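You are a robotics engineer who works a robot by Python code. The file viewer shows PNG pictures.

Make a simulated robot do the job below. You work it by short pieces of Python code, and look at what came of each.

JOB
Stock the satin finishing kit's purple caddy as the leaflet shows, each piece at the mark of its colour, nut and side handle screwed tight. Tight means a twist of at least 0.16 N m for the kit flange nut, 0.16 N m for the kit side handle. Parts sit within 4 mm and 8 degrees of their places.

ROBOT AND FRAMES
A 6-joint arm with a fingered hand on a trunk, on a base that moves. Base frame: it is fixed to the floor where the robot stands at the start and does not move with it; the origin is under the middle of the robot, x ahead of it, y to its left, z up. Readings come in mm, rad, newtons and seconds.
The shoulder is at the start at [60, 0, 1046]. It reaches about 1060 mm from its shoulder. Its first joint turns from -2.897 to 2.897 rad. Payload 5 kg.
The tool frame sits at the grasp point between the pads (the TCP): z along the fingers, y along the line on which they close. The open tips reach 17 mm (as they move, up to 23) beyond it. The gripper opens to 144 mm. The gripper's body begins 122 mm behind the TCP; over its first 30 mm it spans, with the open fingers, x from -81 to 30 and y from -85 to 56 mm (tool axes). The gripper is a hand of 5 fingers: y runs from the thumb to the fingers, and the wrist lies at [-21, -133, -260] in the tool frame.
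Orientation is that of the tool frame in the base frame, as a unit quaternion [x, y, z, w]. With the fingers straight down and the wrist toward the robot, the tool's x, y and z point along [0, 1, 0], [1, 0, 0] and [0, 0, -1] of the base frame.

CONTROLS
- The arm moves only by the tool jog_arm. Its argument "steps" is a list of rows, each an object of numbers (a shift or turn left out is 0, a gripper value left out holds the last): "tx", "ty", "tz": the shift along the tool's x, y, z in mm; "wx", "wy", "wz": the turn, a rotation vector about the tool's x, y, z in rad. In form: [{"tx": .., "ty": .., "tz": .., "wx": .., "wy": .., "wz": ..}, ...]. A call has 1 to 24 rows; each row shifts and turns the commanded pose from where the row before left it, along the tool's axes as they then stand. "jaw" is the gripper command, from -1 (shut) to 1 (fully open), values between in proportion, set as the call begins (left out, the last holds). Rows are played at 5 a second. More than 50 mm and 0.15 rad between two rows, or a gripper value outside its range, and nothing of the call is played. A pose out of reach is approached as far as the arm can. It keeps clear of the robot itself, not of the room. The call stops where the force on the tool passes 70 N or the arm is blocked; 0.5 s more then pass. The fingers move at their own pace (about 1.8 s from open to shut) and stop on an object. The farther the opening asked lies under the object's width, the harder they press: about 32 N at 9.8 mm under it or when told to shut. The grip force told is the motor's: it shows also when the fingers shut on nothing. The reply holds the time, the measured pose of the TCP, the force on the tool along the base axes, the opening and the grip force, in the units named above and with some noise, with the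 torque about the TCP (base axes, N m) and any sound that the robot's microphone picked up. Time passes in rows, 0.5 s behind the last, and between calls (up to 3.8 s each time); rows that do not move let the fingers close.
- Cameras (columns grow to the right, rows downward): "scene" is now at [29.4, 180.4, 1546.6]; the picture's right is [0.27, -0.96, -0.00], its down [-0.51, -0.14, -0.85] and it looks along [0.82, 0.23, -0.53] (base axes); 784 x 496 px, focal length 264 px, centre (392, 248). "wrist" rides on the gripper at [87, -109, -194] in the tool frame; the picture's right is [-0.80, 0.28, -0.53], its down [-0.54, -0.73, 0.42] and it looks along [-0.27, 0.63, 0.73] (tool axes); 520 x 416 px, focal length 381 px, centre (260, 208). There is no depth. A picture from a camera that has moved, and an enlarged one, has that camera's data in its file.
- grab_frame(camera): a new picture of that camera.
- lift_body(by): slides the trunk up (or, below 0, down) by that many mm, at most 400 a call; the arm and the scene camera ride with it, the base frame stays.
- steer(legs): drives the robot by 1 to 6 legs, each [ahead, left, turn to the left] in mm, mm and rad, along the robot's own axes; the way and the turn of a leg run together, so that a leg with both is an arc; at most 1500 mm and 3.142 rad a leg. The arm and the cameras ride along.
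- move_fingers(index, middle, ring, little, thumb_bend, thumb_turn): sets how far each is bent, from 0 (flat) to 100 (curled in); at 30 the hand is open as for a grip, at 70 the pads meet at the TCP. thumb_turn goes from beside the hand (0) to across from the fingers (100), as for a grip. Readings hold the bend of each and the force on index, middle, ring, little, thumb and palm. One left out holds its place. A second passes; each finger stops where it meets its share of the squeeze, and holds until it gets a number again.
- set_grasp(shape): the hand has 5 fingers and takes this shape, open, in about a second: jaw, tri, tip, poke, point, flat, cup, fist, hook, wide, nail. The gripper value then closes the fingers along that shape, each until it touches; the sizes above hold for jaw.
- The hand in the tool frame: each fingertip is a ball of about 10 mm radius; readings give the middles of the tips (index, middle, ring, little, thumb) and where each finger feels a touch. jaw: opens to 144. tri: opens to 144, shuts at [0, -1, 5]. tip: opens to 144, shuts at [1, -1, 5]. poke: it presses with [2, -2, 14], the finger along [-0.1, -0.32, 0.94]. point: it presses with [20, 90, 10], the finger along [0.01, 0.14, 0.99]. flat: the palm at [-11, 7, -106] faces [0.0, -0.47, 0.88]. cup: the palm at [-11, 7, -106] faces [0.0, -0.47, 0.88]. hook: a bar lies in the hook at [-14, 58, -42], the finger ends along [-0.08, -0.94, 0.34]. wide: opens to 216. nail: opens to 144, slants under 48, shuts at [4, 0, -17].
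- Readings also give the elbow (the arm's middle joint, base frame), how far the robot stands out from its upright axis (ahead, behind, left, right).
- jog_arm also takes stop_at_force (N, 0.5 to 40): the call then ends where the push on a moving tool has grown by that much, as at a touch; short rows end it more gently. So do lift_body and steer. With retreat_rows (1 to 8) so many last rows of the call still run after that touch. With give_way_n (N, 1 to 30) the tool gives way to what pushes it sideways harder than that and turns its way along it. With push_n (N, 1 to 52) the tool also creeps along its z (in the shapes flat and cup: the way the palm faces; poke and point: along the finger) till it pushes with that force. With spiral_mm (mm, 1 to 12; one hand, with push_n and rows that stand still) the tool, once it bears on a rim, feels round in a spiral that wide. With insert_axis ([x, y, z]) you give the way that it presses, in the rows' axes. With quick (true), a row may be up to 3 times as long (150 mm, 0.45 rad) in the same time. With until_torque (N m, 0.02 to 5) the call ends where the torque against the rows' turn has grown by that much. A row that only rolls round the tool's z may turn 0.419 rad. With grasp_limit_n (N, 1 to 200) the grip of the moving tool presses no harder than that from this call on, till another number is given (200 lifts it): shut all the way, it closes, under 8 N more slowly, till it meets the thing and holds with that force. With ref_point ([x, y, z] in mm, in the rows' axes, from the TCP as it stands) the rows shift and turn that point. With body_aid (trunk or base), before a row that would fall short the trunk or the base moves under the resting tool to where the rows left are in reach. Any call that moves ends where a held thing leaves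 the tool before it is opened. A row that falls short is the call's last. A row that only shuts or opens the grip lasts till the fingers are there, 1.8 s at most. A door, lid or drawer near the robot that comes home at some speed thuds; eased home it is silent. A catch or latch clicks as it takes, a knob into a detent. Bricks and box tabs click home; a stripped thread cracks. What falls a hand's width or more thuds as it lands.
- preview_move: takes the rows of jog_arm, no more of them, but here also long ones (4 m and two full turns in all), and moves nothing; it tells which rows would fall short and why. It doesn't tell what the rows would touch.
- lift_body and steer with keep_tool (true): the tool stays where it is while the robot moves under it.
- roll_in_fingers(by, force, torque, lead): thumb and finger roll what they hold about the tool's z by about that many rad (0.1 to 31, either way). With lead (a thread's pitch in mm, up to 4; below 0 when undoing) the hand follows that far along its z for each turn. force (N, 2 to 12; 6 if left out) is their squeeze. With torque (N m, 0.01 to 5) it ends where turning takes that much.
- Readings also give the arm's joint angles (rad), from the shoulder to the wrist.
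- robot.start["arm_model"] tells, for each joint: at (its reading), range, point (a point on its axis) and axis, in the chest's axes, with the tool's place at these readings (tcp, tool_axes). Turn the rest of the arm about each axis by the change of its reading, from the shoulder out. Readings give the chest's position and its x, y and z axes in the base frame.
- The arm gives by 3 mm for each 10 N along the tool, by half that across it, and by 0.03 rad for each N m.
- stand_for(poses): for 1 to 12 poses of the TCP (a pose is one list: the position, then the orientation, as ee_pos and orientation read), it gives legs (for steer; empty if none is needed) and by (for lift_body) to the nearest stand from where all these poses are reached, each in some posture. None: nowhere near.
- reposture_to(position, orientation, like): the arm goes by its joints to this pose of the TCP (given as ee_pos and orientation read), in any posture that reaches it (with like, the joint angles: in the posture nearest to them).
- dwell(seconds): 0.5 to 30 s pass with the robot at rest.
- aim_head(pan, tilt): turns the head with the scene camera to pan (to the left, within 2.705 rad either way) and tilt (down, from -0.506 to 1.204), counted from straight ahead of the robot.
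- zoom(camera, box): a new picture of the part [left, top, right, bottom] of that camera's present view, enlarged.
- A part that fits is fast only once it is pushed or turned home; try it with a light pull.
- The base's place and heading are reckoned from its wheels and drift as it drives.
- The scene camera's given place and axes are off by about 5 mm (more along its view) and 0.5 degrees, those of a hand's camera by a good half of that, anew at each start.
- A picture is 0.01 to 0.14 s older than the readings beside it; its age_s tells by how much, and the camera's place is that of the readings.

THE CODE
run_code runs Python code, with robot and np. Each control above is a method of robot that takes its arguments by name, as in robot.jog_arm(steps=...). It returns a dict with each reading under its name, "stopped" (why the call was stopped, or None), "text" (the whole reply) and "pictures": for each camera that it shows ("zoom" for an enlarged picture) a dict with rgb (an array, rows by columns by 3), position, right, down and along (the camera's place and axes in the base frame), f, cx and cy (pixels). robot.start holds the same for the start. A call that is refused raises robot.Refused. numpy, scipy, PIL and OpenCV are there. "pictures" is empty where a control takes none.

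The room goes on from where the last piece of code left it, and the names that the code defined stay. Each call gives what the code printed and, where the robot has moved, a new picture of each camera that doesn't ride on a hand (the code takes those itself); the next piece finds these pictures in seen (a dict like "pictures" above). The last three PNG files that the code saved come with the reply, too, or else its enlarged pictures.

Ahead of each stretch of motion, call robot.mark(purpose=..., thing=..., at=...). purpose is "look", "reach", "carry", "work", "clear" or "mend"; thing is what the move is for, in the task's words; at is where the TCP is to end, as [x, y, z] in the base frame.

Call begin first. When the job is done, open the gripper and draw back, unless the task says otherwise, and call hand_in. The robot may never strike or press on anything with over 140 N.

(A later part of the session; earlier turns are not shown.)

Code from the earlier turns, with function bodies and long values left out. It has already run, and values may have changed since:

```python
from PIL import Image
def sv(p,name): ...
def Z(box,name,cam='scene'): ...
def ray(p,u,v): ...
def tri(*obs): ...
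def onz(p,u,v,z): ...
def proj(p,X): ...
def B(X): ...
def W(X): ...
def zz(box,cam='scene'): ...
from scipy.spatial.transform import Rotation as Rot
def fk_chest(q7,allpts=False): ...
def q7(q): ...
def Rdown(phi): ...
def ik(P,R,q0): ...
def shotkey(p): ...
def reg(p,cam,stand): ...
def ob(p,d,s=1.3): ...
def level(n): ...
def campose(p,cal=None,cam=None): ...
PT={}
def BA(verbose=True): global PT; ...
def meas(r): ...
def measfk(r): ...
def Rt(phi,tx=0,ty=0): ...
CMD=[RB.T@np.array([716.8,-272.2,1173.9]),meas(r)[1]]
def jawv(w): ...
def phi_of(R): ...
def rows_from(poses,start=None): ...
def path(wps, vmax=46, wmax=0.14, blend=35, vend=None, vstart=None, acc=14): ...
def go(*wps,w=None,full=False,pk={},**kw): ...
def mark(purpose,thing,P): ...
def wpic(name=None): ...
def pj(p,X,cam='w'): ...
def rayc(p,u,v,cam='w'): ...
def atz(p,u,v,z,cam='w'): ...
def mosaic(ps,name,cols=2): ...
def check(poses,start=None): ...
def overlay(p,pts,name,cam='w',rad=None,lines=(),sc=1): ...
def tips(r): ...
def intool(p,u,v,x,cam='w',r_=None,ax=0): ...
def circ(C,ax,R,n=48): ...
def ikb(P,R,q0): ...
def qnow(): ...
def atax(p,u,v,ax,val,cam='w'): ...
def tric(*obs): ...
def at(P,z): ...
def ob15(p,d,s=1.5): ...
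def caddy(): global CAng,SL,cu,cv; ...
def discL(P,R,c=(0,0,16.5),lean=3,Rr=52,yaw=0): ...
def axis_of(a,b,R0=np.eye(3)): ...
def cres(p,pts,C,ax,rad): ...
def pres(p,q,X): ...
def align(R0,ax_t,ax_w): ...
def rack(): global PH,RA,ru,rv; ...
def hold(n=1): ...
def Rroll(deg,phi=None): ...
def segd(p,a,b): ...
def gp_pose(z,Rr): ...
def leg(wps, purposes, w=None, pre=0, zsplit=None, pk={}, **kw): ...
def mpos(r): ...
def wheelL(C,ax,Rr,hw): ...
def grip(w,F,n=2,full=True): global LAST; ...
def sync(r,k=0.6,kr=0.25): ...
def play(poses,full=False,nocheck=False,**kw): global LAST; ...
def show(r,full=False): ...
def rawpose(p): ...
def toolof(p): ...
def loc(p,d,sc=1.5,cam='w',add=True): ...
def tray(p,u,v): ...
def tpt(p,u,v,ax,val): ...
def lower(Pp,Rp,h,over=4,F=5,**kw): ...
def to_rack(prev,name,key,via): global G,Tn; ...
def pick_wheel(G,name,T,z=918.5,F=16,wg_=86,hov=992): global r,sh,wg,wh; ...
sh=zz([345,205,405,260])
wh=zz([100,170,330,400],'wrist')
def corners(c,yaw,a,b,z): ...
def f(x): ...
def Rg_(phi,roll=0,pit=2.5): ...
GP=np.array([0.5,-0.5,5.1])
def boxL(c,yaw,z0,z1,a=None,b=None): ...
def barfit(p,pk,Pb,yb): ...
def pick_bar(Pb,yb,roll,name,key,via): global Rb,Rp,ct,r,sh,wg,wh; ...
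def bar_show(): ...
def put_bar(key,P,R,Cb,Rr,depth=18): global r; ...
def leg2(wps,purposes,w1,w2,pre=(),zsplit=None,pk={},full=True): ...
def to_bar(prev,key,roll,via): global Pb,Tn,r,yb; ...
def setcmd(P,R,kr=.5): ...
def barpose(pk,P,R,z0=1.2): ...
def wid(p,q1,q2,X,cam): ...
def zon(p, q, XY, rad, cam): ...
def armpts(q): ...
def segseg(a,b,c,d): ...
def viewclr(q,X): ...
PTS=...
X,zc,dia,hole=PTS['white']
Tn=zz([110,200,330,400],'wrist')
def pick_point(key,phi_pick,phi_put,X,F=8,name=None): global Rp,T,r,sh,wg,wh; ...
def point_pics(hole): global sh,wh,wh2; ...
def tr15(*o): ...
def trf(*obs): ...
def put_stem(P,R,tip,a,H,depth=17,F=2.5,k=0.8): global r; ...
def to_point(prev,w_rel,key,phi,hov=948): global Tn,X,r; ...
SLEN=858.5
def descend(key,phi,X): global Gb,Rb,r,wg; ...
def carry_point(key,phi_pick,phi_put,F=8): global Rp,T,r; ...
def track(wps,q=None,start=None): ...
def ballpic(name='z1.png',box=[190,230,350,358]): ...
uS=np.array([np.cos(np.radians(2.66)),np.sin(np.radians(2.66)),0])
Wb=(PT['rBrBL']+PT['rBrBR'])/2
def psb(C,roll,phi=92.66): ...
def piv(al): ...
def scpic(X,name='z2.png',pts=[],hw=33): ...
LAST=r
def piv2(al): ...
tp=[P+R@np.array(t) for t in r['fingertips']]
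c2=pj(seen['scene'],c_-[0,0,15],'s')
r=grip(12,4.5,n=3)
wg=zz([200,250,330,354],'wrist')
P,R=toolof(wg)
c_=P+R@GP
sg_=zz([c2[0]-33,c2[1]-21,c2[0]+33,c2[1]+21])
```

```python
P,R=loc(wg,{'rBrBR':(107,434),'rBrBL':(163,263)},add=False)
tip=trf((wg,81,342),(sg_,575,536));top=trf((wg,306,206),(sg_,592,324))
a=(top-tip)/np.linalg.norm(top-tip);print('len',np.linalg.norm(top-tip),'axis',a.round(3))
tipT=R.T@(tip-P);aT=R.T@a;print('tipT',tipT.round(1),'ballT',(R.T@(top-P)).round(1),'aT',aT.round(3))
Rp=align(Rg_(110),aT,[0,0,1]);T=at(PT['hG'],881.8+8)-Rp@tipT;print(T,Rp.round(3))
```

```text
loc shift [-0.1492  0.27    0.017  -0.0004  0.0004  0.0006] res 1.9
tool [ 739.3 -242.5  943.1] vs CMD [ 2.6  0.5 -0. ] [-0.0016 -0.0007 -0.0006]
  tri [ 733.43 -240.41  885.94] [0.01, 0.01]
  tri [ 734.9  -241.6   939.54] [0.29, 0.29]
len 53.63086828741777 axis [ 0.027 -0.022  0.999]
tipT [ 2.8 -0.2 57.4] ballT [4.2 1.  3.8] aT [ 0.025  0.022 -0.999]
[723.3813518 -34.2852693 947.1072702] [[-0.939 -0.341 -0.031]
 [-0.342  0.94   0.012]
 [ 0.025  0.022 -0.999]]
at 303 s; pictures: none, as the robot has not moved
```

```python
setcmd((P+CMD[0])/2,R,.3);P0,R0=CMD[0].copy(),CMD[1].copy()
wps=[(P0+[-4,0,5],R0),(P0+[-14,2,42],R0),([695,-150,1000],Rg_(102)),([712,-42,995],Rp),(at(T,975),Rp),(T,Rp)]
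r=leg(wps,[('carry','grey mounted point',T-[0,0,25])],pk=dict(blend=26,vmax=32,vstart=3,vend=4,acc=7,wmax=.1),full=True)
point_pics('hG')
```

```text
t 306.9 P [720.8 -32.4 946.3] dP [-2.6  1.8 -0.8] phi 109.9 dR [ 0.    -0.004  0.001] F [ 0.9  0.3 -0.5] M [0.03 0.01 0.03] w 27.2 ff [2.7, 0.0, 0.1, 0.1, 2.7, 0.0] stop None
   ['touch: [[0.9, 15.9, 3.6], -, -, -, [0.4, -15.6, 2.6]]']
  tips [[0.1, 22.8, 6.5], [-12.7, -5.0, -76.9], [-35.6, -7.6, -87.0], [-50.5, -9.9, -94.2], [0.5, -23.3, 3.4]] bend [62.0, 98.0, 99.0, 100.0, 62.0, 100.0] q [-0.075, 0.414, 0.0, 1.625, 0.143, 1.66, -2.562] trunk 135.0
{'hR': [460.0, 176.0], 'hG': [310.0, 339.0], 'hW': [116.0, 550.0], 'hY': [-149.0, 840.0], 'hH': [-392.0, 554.0], 'stud': [38.0, 192.0]}
at 307 s; pictures: scene, z1.png, z2.png, z3.png
```

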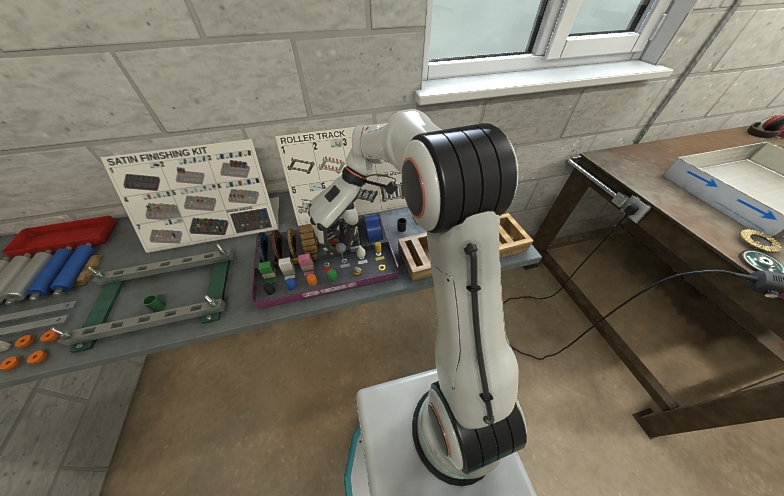

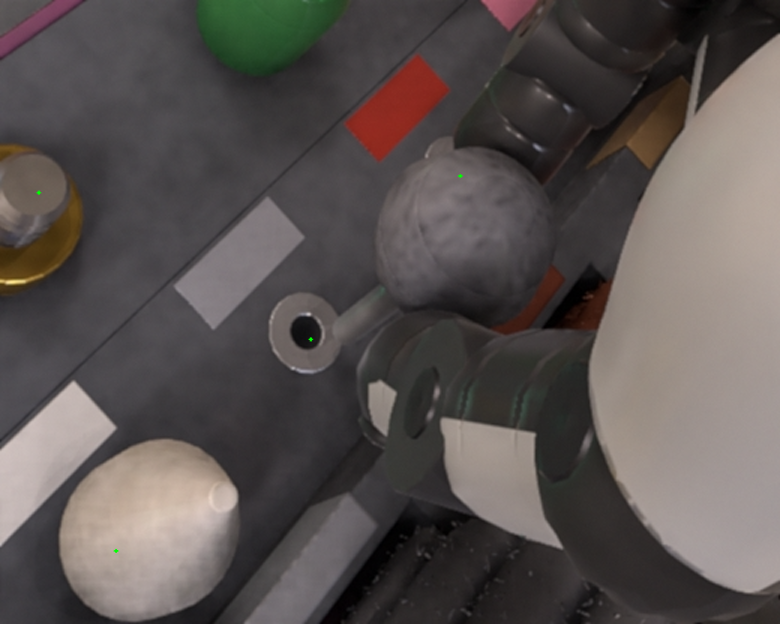

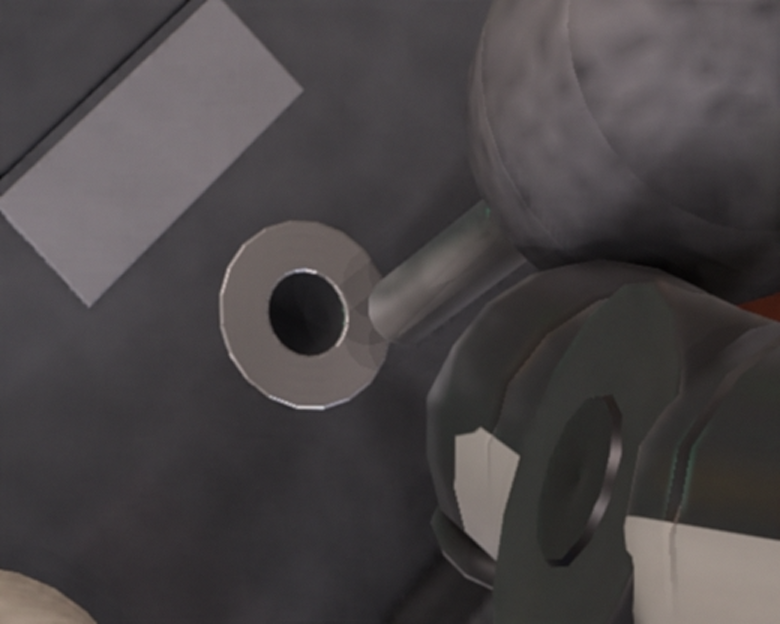

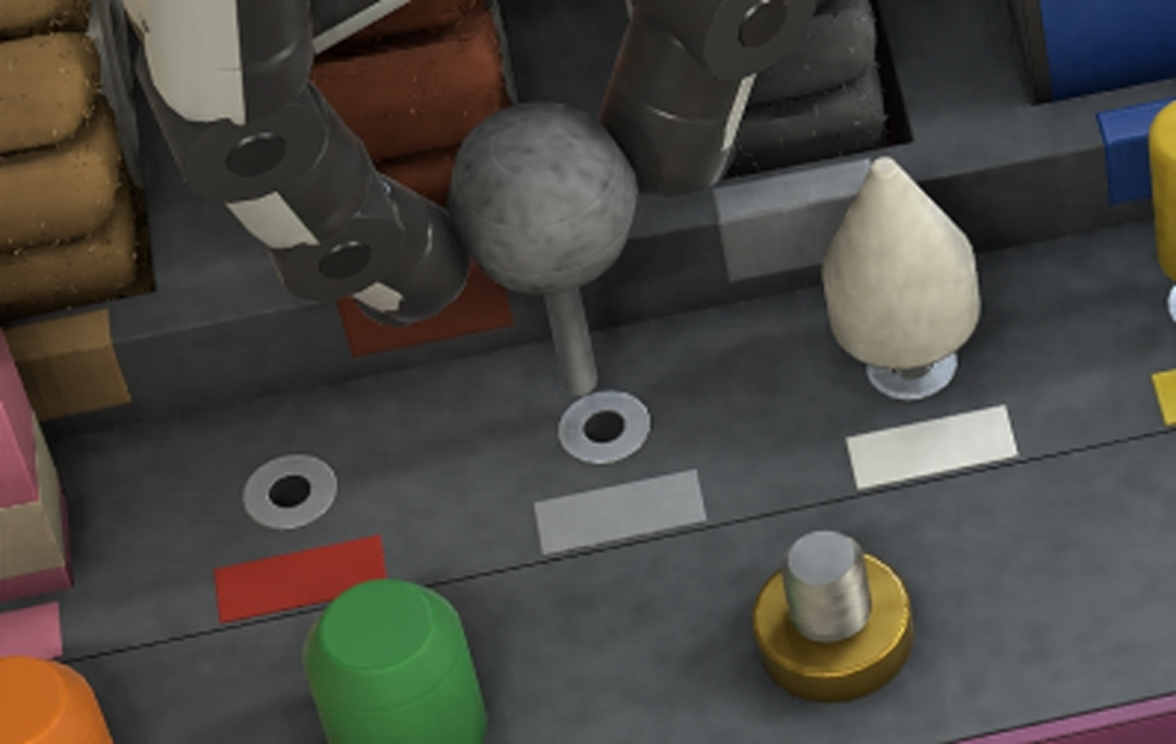

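```python
P,R=loc(wh,{'hG':(306,332),'stud':(34,185)},add=False)
H=trf((wh2,308,313),(sh,604,426));tip=trf((wh2,402,308),(sh,581,382));top=trf((wh,465,236),(sh,544,198))
a=(top-tip)/np.linalg.norm(top-tip);print('tip-H',(tip-H).round(1),'axis',a.round(3),'tipT',(R.T@(tip-P)).round(1))
d=H+[0,0,2.5]-tip;print('move',d)
def nudge(d,n=2,**kw):
    P0,R0=CMD[0].copy(),CMD[1].copy();return play([(P0+np.array(d)*(i+1)/n,R0) for i in range(n)],nocheck=True,**kw)
r=nudge(d,3,full=True)
def holepics(hole):
    global wh2,sh
    c_=pj(wpic(),PT[hole]+[0,0,3]);wh2=zz([c_[0]-30,c_[1]-28,c_[0]+40,c_[1]+28],'wrist');reg(wh2,'w',1)
    c_=pj(seen['scene'],PT[hole]+[0,0,8],'s');sh=zz([c_[0]-33,c_[1]-21,c_[0]+33,c_[1]+21]);reg(sh,'s',1)
    overlay(wh2,[],'z1.png',sc=1.5);im=overlay(sh,[],None,'s',sc=1.5);Image.fromarray(im[222:522,388:788]).resize((1200,900),Image.BICUBIC).save('z2.png')
holepics('hG')
```

```text
loc shift [ 0.7238  1.0322 -0.2093 -0.0006  0.0004 -0.0002] res 0.3
tool [723.8 -32.6 946.5] vs CMD [ 2.   0.5 -0.1] [-0.     -0.0016 -0.001 ]
  tri [719.01 -34.54 881.73] [0.01, 0.01]
  tri [723.37 -32.14 889.58] [0.14, 0.14]
  tri [719.27 -33.12 942.53] [0.24, 0.24]
tip-H [4.4 2.4 7.8] axis [-0.077 -0.018  0.997] tipT [-1.  -0.6 56.9]
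move [-4.35842388 -2.39540204 -5.34828772]
t 307.8 P [717.  -37.4 942.3] dP [-0.5 -1.8  1. ] phi 109.9 dR [ 0.    -0.003  0.001] F [-0.2 -0.5 -0.3] M [ 0.02 -0.02  0.  ] w 27.2 ff [2.7, 0.1, 0.1, 0.0, 2.7, 0.1] stop None
   ['touch: [[1.4, 16.0, 3.0], -, -, -, [1.0, -15.4, 2.2]]']
  tips [[0.1, 22.8, 6.5], [-12.7, -5.0, -76.9], [-35.6, -7.6, -87.0], [-50.5, -9.9, -94.2], [0.5, -23.3, 3.4]] bend [62.0, 97.0, 99.0, 100.0, 62.0, 100.0] q [-0.07, 0.407, 0.0, 1.648, 0.15, 1.646, -2.571] trunk 135.0
at 308 s; pictures: scene, z1.png, z2.png
```

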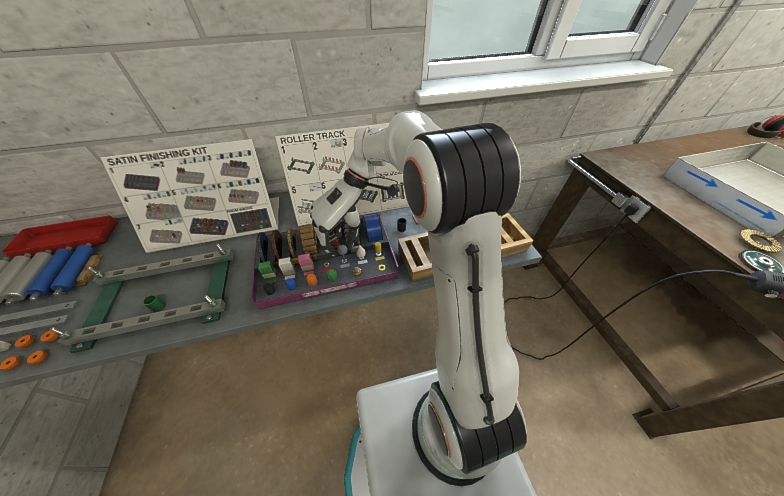

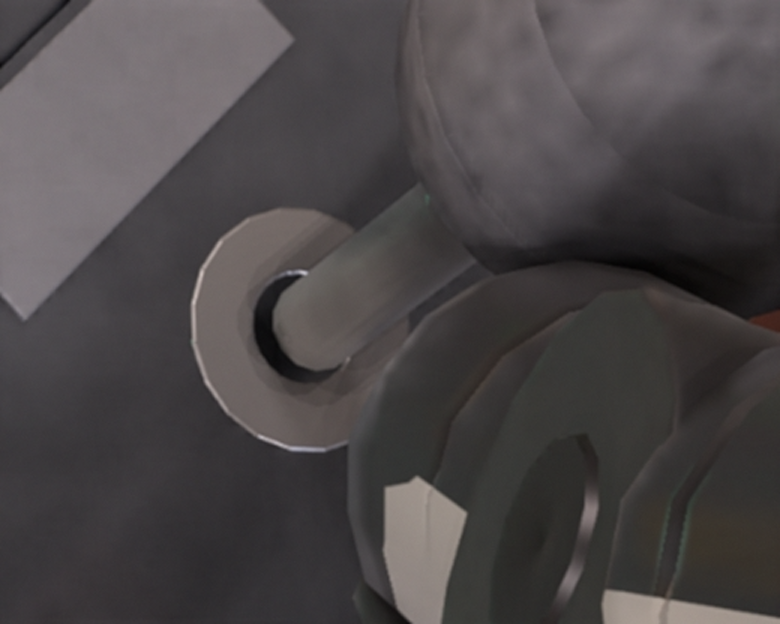

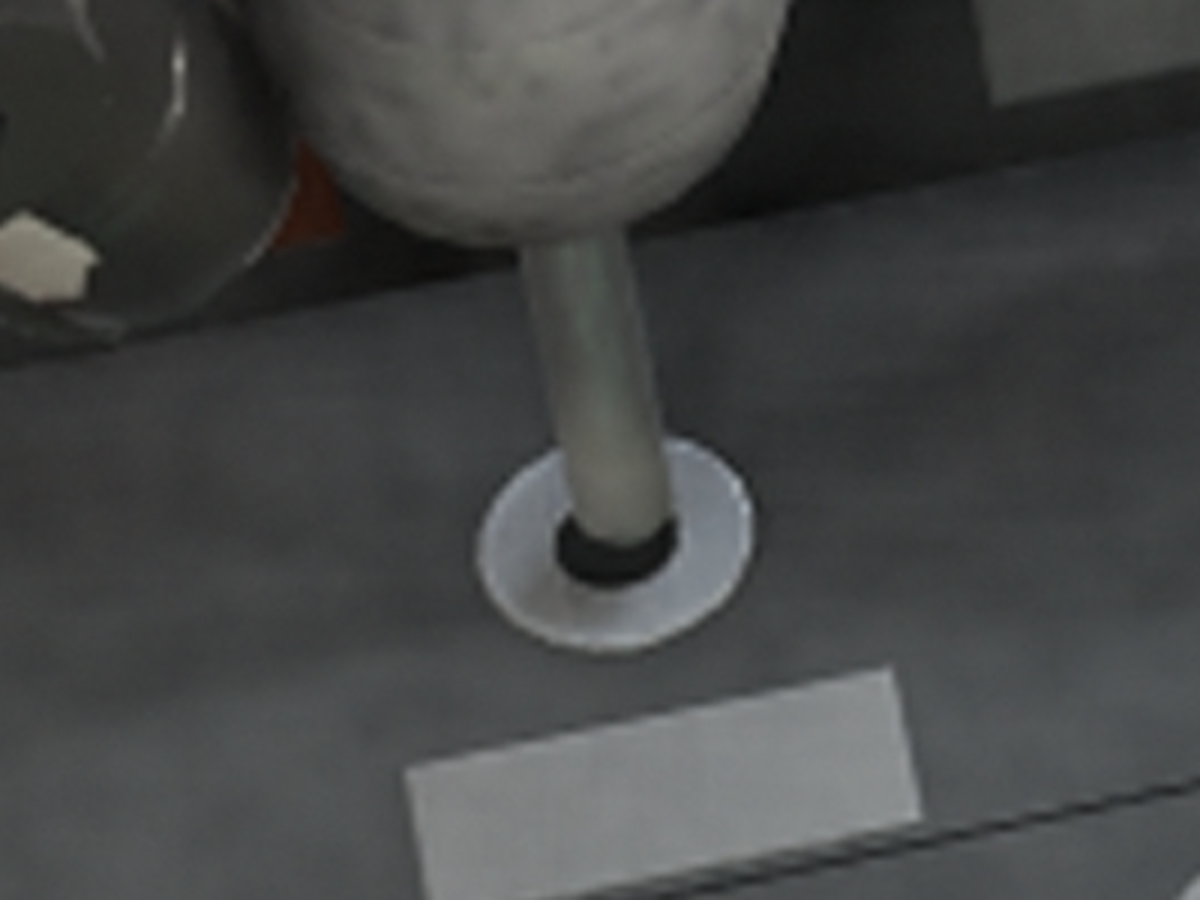

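```python
H=trf((wh2,303,327),(sh,593.3,402.3));tip=trf((wh2,315,324),(sh,594.7,390.3));e=tip-H;print(e.round(2))
P0,R0=CMD[0].copy(),CMD[1].copy();lat=np.array([-e[0],-e[1],0])
ps=[(P0+lat*.6,R0),(P0+lat,R0),(P0+lat+[0,0,-.5],R0)]+[(P0+lat+[0,0,-.5-k],R0) for k in range(1,6)]
r=play(ps,nocheck=True,stop_at_force=1.5,full=True)
holepics('hG');wg=ballpic('z3.png',[200,250,330,354])
```

```text
tri [718.91 -34.85 881.26] [0.37, 0.37]
  tri [718.96 -35.6  884.23] [0.46, 0.46]
[ 0.05 -0.75  2.97]
t 309.9 P [716.8 -36.3 936. ] dP [-0.6 -1.5  0.2] phi 109.9 dR [-0.    -0.001  0.001] F [-0.9  0.2  0.2] M [-0.02 -0.01 -0.01] w 25.7 ff [2.3, 0.0, 0.1, 0.0, 2.4, 0.0] stop None
   ['touch: [[2.2, 14.9, 3.2], -, -, -, [0.0, -15.1, 2.0]]']
  tips [[0.1, 22.8, 6.5], [-11.4, -5.2, -75.4], [-35.6, -7.6, -87.0], [-50.5, -9.9, -94.2], [-0.7, -24.3, 4.4]] bend [62.0, 97.0, 99.0, 100.0, 63.0, 100.0] q [-0.072, 0.414, 0.0, 1.653, 0.157, 1.634, -2.571] trunk 135.0
at 310 s; pictures: scene, z1.png, z2.png, z3.png
```

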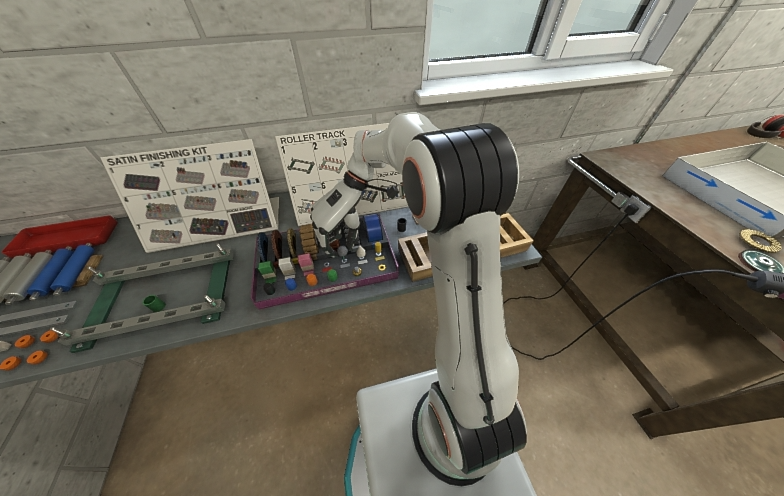

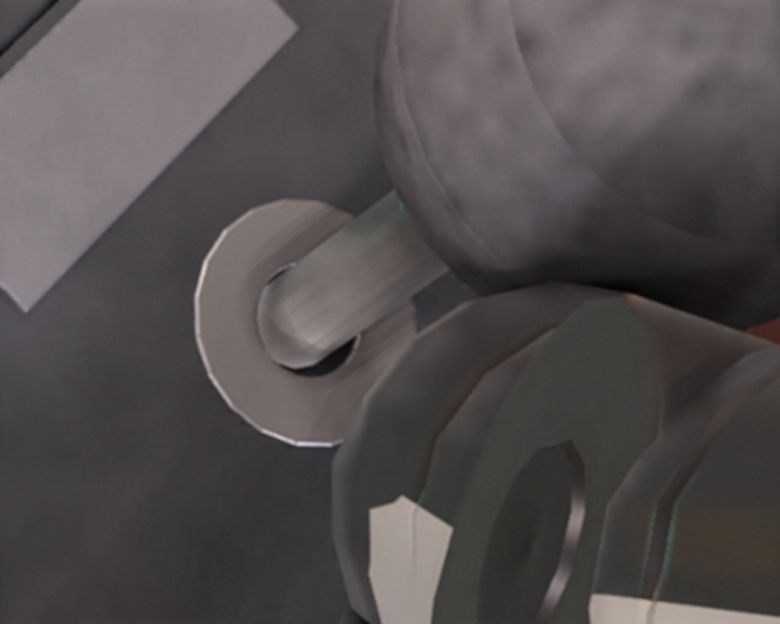

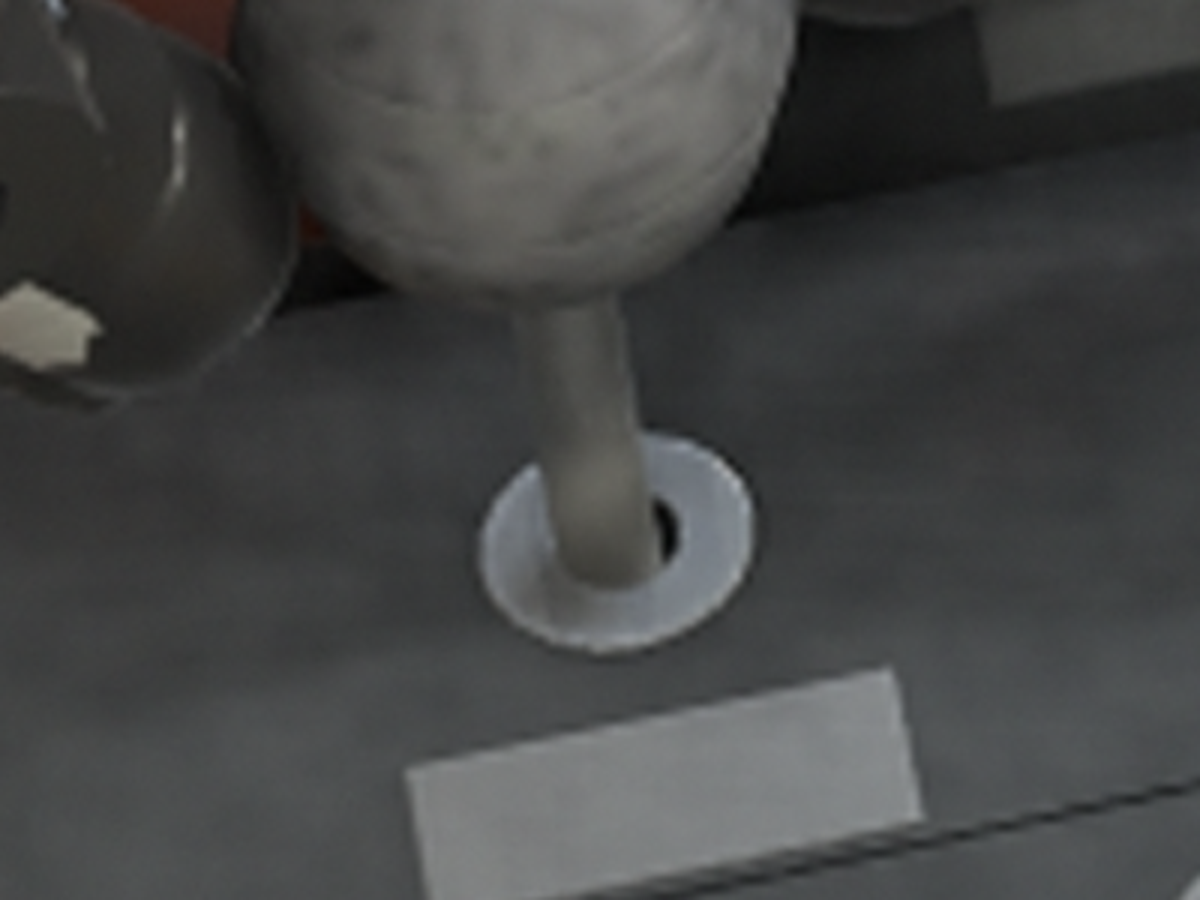

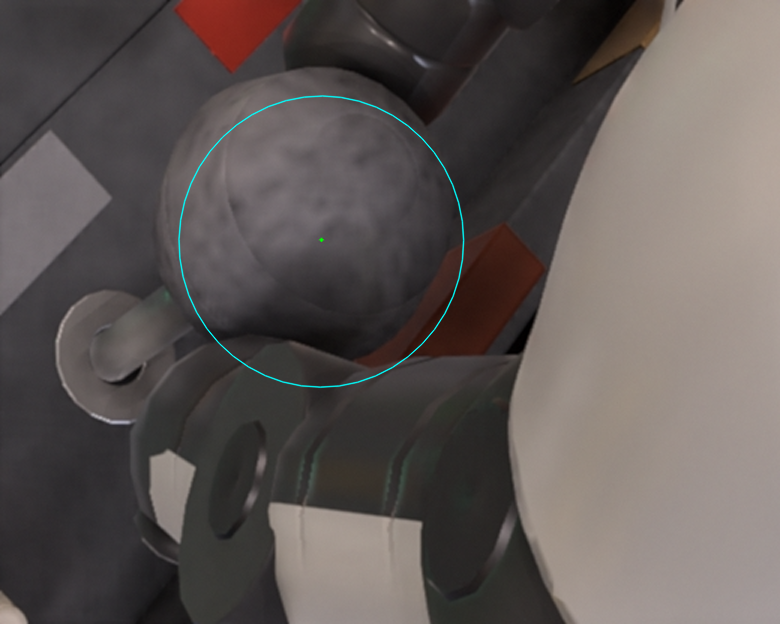

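```python
P0,R0=CMD[0].copy(),CMD[1].copy();tp0=P0+R0@np.array([-1,-.6,56.9]);ps=[]
rv=np.cross([-0.06,-0.005,1],[0,0,1])
for k,dz in zip([.25,.5,.75,1,1,1,1,1,1],[.8,1.8,3,4.5,6.5,8.5,10.5,12.5,14.5]):
    D=Rot.from_rotvec(rv*k).as_matrix();ps.append((tp0+[0,-.4*k,-dz]+D@(P0-tp0),D@R0))
print(ps[-1][0]-P0)
r=play(ps,stop_at_force=1.5,full=True)
holepics('hG');wg=ballpic('z3.png',[200,250,330,354])
```

```text
[  3.41138861  -0.11571762 -14.63568244]
t 312.0 P [721.2 -36.6 922.3] dP [ 0.4 -1.7  1.2] phi 109.9 dR [-0.004 -0.004 -0.001] F [ 0.6 -0.4 -1.1] M [ 0.01  0.03 -0.03] w 25.8 ff [3.0, 0.0, 0.1, 0.0, 2.8, 0.1] stop None
   ['touch: [[2.1, 16.2, 2.6], -, -, -, [1.6, -14.6, 2.3]]']
  tips [[0.1, 22.8, 6.5], [-11.4, -5.2, -75.4], [-35.6, -7.6, -87.0], [-50.5, -9.9, -94.2], [-0.4, -24.2, 3.6]] bend [62.0, 97.0, 99.0, 100.0, 63.0, 100.0] q [-0.07, 0.482, 0.0, 1.599, 0.131, 1.682, -2.567] trunk 135.0
at 312 s; pictures: scene, z1.png, z2.png, z3.png
```

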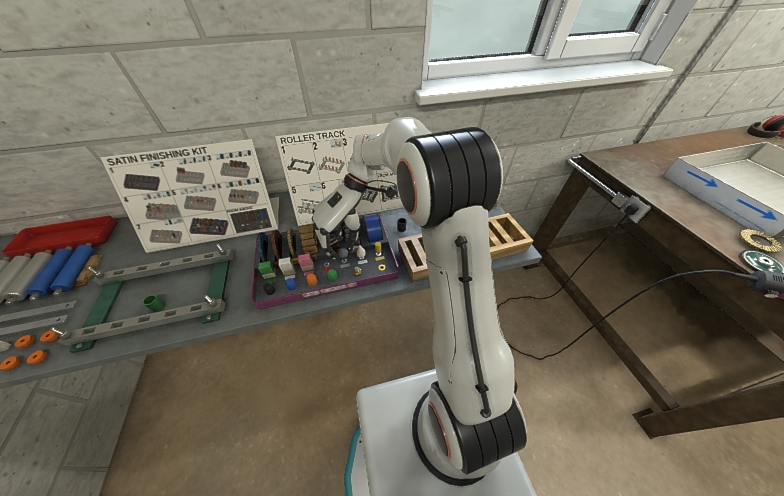

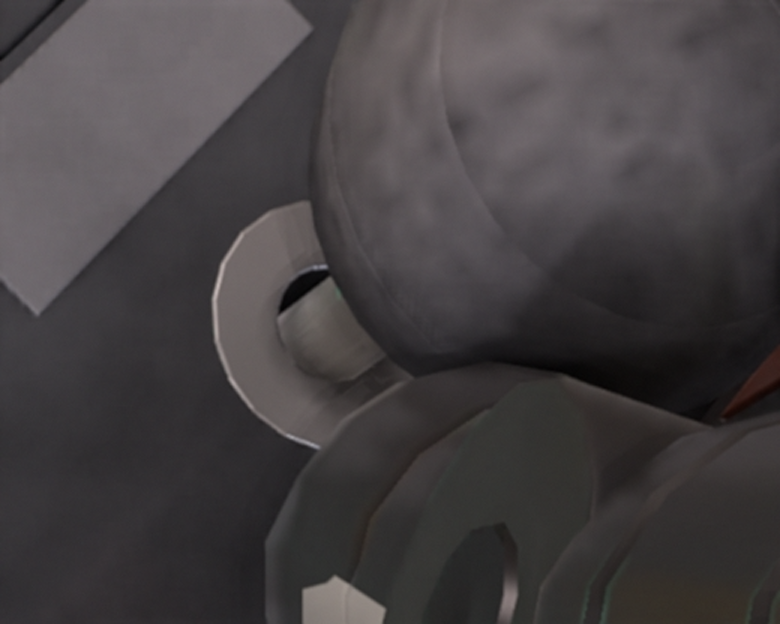

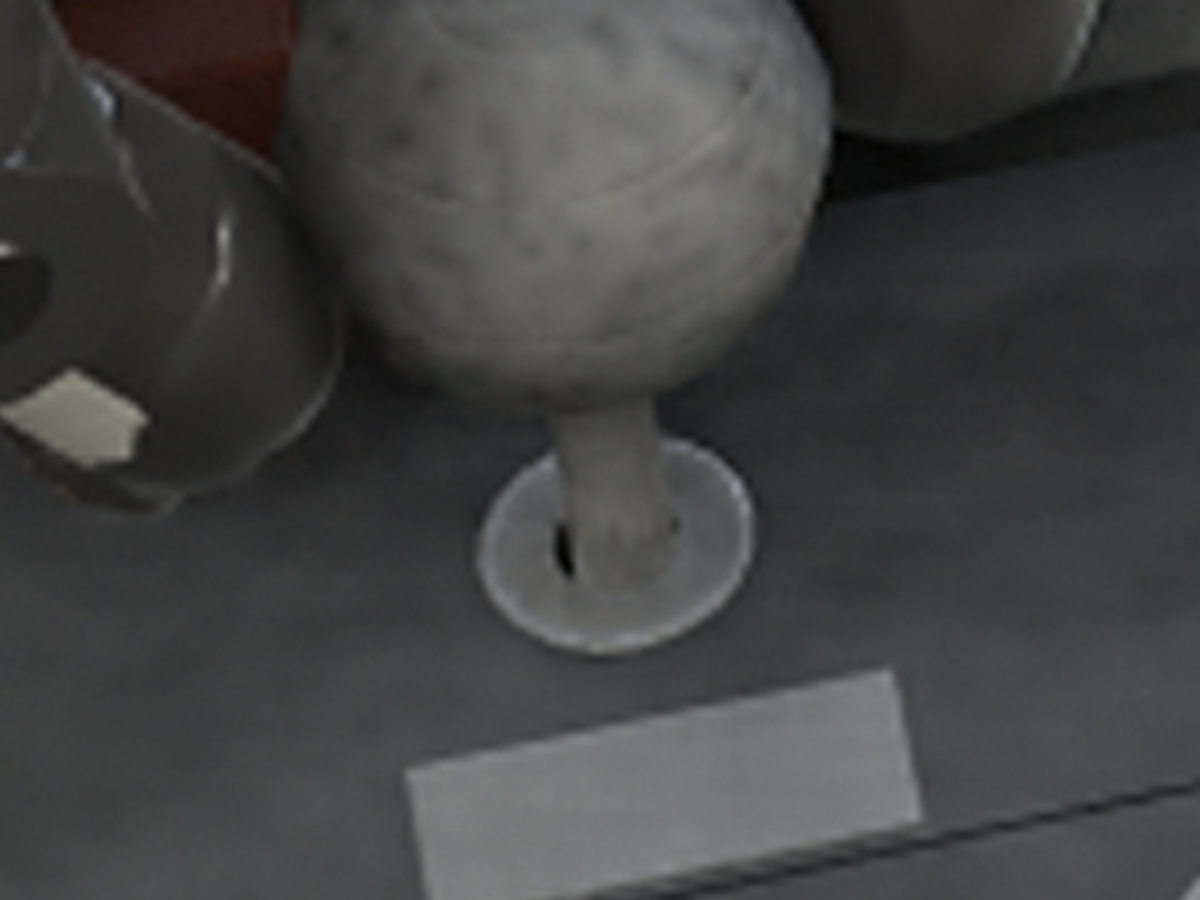

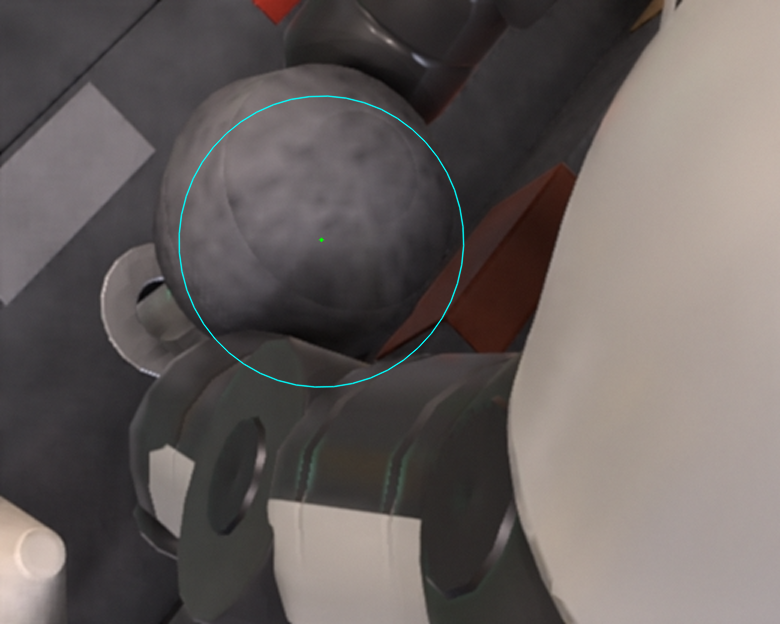

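```python
print(PTS,SLEN)
sync(LAST,.5)
to_point('grey mounted point',37,'red',10,hov=945)
sG=Z([300,215,400,295],'z3.png')
```

```text
{'white': (array([ 873.07903184, -460.36695113,  934.67951889]), 899.8, 27.3, 'hW'), 'yellow': (array([ 876.06987968, -560.72364572,  925.81752993]), 915, 17.1, 'hY'), 'grey': (array([ 876.34461838, -610.31536382,  910.30274441]), 910.3, 30.4, 'hG'), 'red': (array([ 875.05070363, -510.78614805,  916.30548897]), 908, 29, 'hR')} 858.5
t 314.2 P [723.6 -44.  980.5] dP [ 2.2 -1.8 -1.4] phi 108.4 dR [0.005 0.    0.001] F [-0.2  0.8 -0.2] M [ 0.    0.01 -0.02] w 35.8 ff [0.0, 0.0, 0.0, 0.0, 0.0, 0.0] stop None
t 318.2 P [ 877.1 -513.   945.5] dP [ 1.7 -1.7  0.5] phi 10.1 dR [ 0.002 -0.    -0.002] F [-0.7 -0.  -0.5] M [ 0.01 -0.   -0.03] w 44.6 ff [0.0, 0.0, 0.0, 0.1, 0.0, 0.0] stop None
  tips [[-0.4, 34.0, 5.5], [-11.5, -5.1, -67.7], [-35.5, -10.6, -77.9], [-50.8, -12.0, -88.5], [0.4, -35.3, 4.8]] bend [56.0, 93.0, 95.0, 96.0, 58.0, 100.0] q [0.614, 0.586, 0.0, 1.368, 0.449, 0.925, -1.447] trunk 135.0
{'blkBL': [60.0, 9.0], 'blkFL': [-97.0, 129.0], 'blkFR': [740.0, 754.0], 'ptRtop': [493.0, 368.0], 'ptYtop': [667.0, 481.0], 'ptGc': [768.0, 606.0], 'ptYst': [566.0, 516.0], 'ptGst': [699.0, 617.0], 'handTop': [189.0, -58.0]}
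at 318 s; pictures: scene, z2.png, z3.png
```

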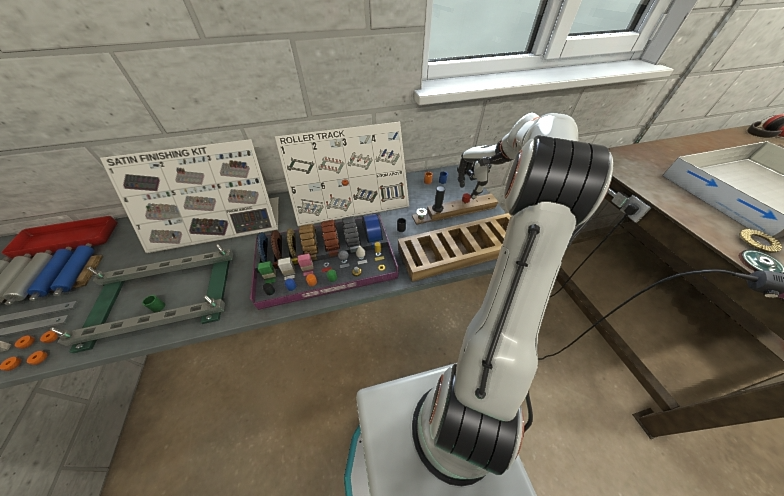

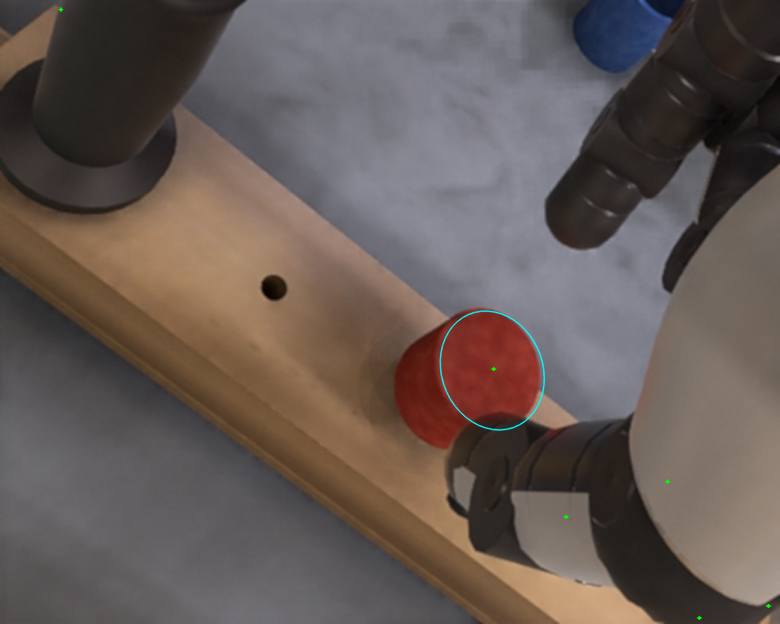

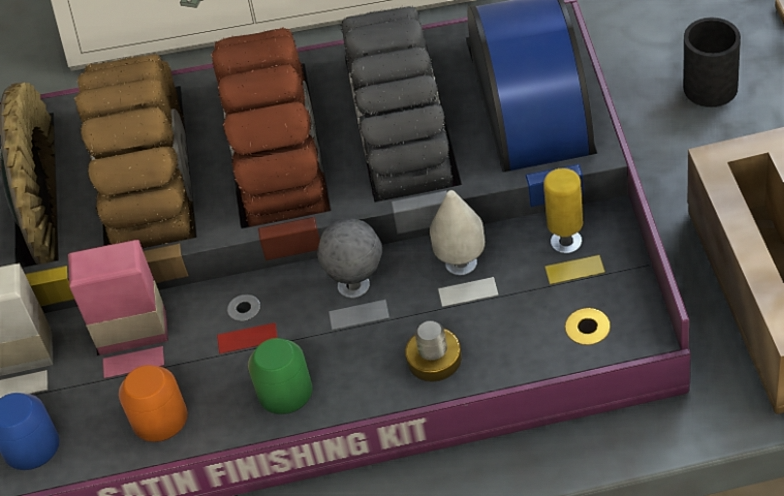

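```python
wRed=wpic('z2.png')
PT['ptWst']=at(PT['ptWtip'],880.6)
P,R=loc(Tn,{'ptRtop':(491,366),'ptWst':(274,287)});setcmd(P,R)
cO=pj(wRed,[1080,-475,870]);print(cO)
wSl=zz([cO[0]-80,cO[1]-64,cO[0]+80,cO[1]+64],'wrist');reg(wSl,'w',1);sv(wSl,'z3.png')
descend('red',10,X)
```

```text
loc shift [ 0.4349  0.6723  0.0496 -0.0004  0.0002 -0.0003] res 0.6
tool [ 879.2 -511.3  944.7] vs CMD [ 2.8  0.9 -0.6] [ 0.0008 -0.0009 -0.0012]
[270.51227267 151.43092782]
t 320.0 P [ 872.1 -510.9  912.8] dP [-3.3  0.3 -0.3] phi 10.1 dR [ 0.002 -0.002 -0.002] F [ 0.3 -0.4 -0.1] M [-0.02  0.01  0.01] w 44.6 ff [0.1, 0.0, 0.0, 0.0, 0.1, 0.0] stop None
at 320 s; pictures: scene, z2.png, z3.png, z1.png
```

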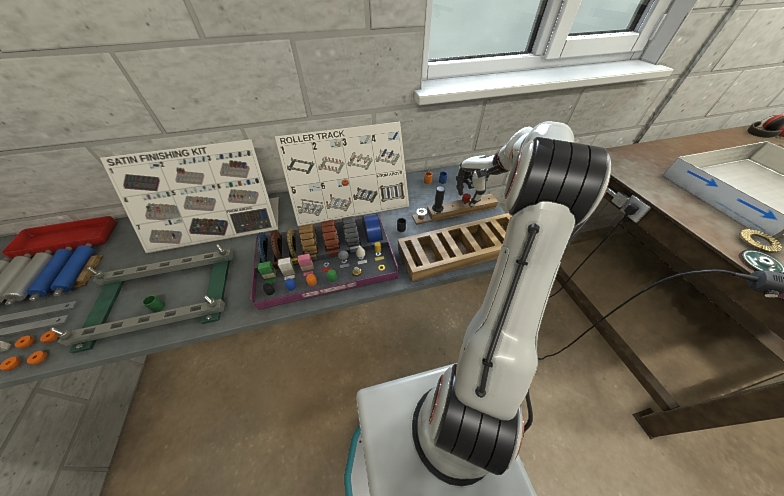

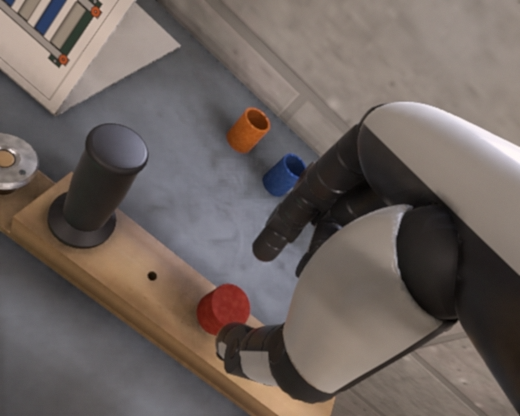

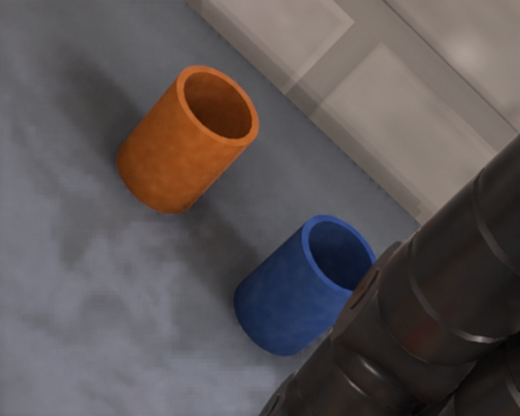

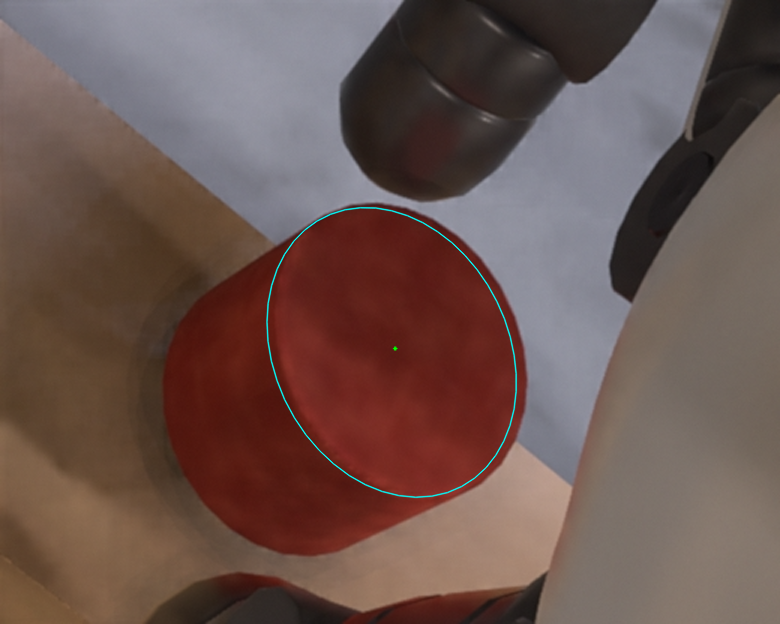

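```python
carry_point('red',10,126,F=8)
```

```text
t 321.3 P [ 872.2 -511.   912.8] dP [-3.2  0.2 -0.3] phi 10.1 dR [ 0.002 -0.002 -0.002] F [-0.9  0.3 -1.4] M [-0.   -0.01 -0.01] w 24.3 ff [6.9, 0.0, 0.0, 0.1, 6.9, 0.0] stop None
   ['mean force: [-0.02, 0.09, -0.05]', 'touch: [[0.5, 14.7, 5.2], -, -, -, [-0.5, -14.8, 5.0]]']
  tips [[0.0, 21.8, 5.8], [-11.7, -6.9, -76.3], [-34.4, -9.0, -86.0], [-50.9, -9.9, -96.1], [0.0, -23.3, 4.0]] bend [62.0, 97.0, 99.0, 100.0, 63.0, 100.0] q [0.62, 0.604, 0.0, 1.422, 0.517, 0.864, -1.501] trunk 135.0
t 326.7 P [717.   20.5 946.3] dP [-2.   0.5  0.9] phi 125.8 dR [-0.    -0.004  0.003] F [ 0.2  0.  -0.7] M [-0.03 -0.03  0.01] w 24.7 ff [7.4, 0.0, 0.0, 0.0, 7.3, 0.0] stop None
   ['touch: [[0.7, 13.2, 4.8], -, -, -, [0.0, -14.8, 4.7]]']
  tips [[2.1, 21.3, 5.7], [-11.5, -3.4, -82.5], [-36.0, -6.2, -92.8], [-53.3, -7.3, -99.9], [0.4, -23.8, 4.5]] bend [63.0, 100.0, 100.0, 100.0, 63.0, 100.0] q [-0.19, 0.504, 0.0, 1.497, 0.051, 1.808, -2.745] trunk 135.0
{'hR': [313.0, 347.0], 'hG': [71.0, 489.0], 'hW': [-258.0, 682.0], 'hY': [-735.0, 962.0], 'hH': [-870.0, 527.0], 'stud': [-223.0, 235.0]}
at 327 s; pictures: scene, z1.png, z2.png, z3.png
```

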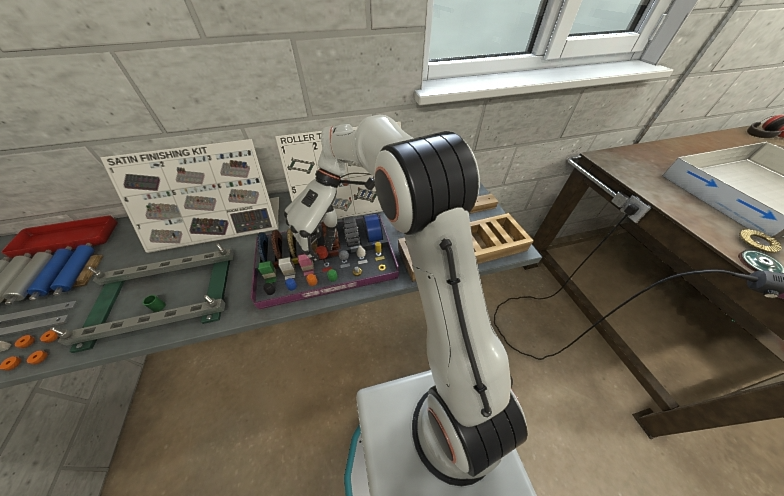

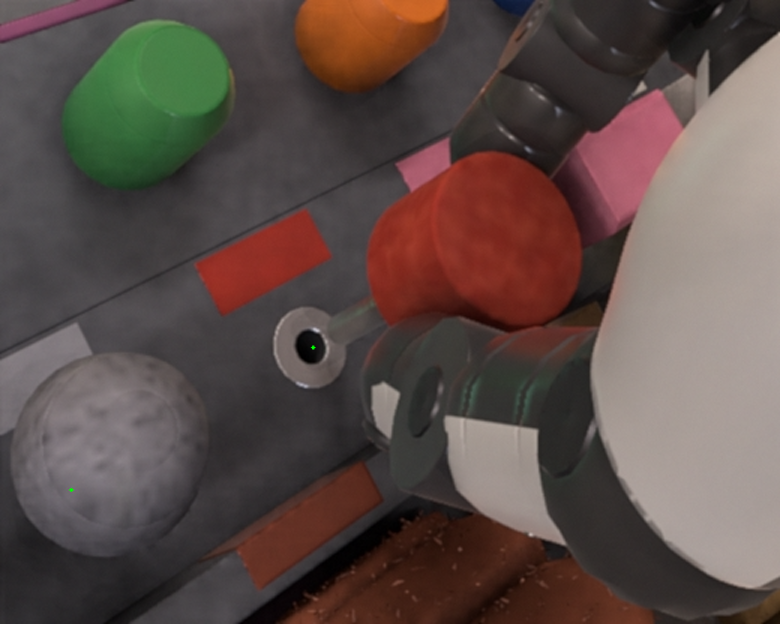

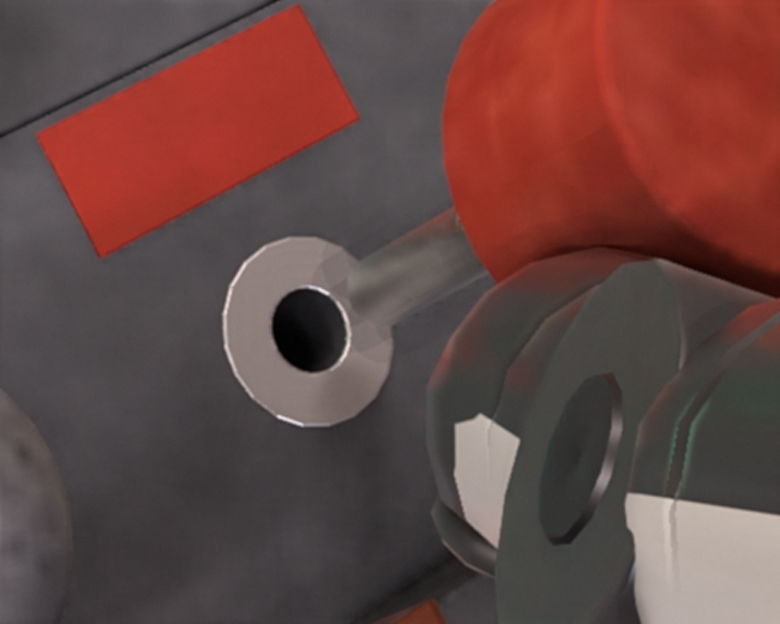

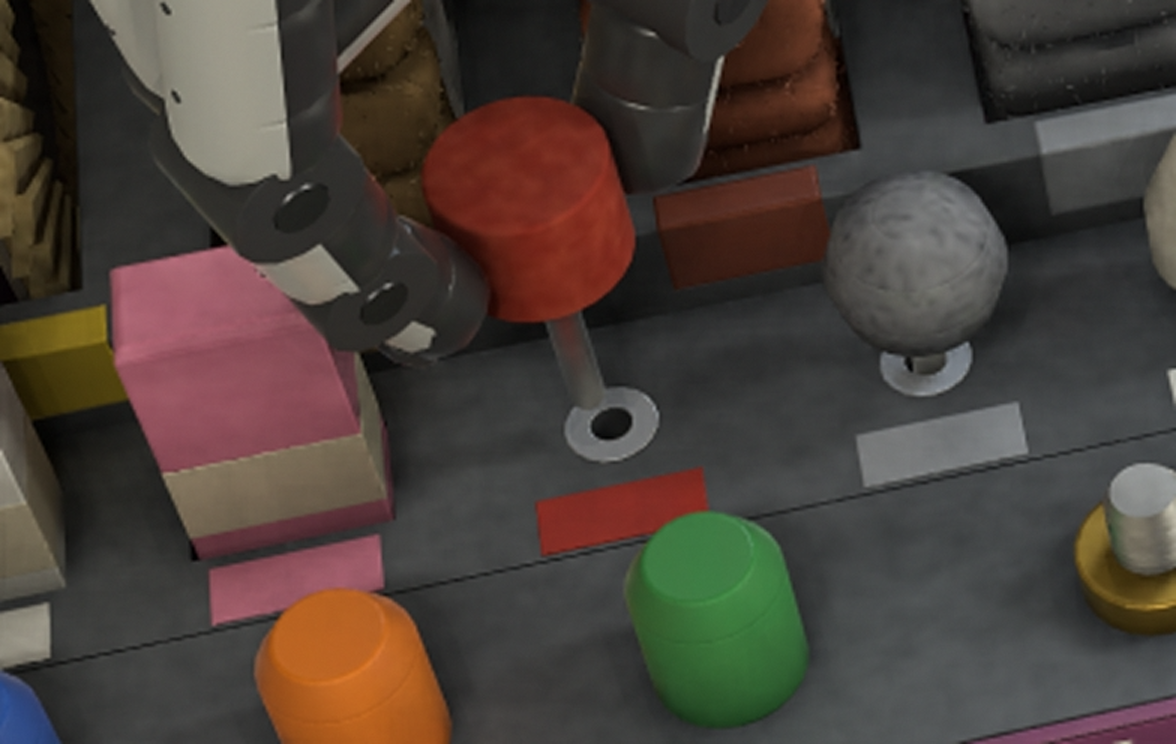

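```python
P,R=loc(wh,{'hR':(310,347),'pegG':(184,71)},add=False)
H=trf((wh2,311,329),(sh,611,424));tip=trf((wh2,380,289),(sh,590,397));top=trf((wh,509,240),(sh,519,166))
a=(top-tip)/np.linalg.norm(top-tip);print('tip-H',(tip-H).round(1),'axis',a.round(3),'tipT',(R.T@(tip-P)).round(1),np.linalg.norm(top-tip))
P0,R0=CMD[0].copy(),CMD[1].copy();tipT=R.T@(tip-P);tp0=P0+R0@tipT;d=H+[0,0,2.5]-tip;rv=np.cross(a,[0,0,1])*.8;ps=[]
for k in (.4,.8,1):
    D=Rot.from_rotvec(rv*k).as_matrix();ps.append((tp0+d*k+D@(P0-tp0),D@R0))
print(d,rv)
r=play(ps,full=True);holepics('hR')
```

```text
loc shift [-0.4775  1.9323  2.1497  0.0004  0.0001 -0.0017] res 3.4
tool [720.4  22.3 942.9] vs CMD [ 2.5  2.  -3. ] [-0.0018 -0.0025  0.0001]
  tri [719.72  19.66 880.22] [0.17, 0.17]
  tri [719.57  21.77 888.87] [0.04, 0.04]
  tri [720.48  21.4  948.25] [0.12, 0.12]
tip-H [-0.1  2.1  8.6] axis [ 0.015 -0.006  1.   ] tipT [ 1.1 -2.4 54. ] 59.38964169224621
[ 0.14654265 -2.11740405 -6.14288366] [-0.0049844  -0.01219625  0.        ]
t 327.8 P [716.7  17.5 940.5] dP [-0.7 -0.9  0.7] phi 125.9 dR [-0.    -0.004  0.001] F [ 0.2  0.1 -1.2] M [ 0.02 -0.01  0.02] w 24.7 ff [7.5, 0.0, 0.1, 0.1, 7.4, 0.1] stop None
   ['touch: [[1.7, 14.0, 4.2], -, -, -, [-0.1, -15.1, 5.2]]']
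  tips [[2.1, 21.3, 5.7], [-11.5, -3.4, -82.5], [-36.0, -6.2, -92.8], [-53.3, -7.3, -99.9], [-0.4, -23.2, 3.8]] bend [63.0, 100.0, 100.0, 100.0, 63.0, 100.0] q [-0.19, 0.496, 0.0, 1.52, 0.059, 1.775, -2.744] trunk 135.0
at 328 s; pictures: scene, z1.png, z2.png
```

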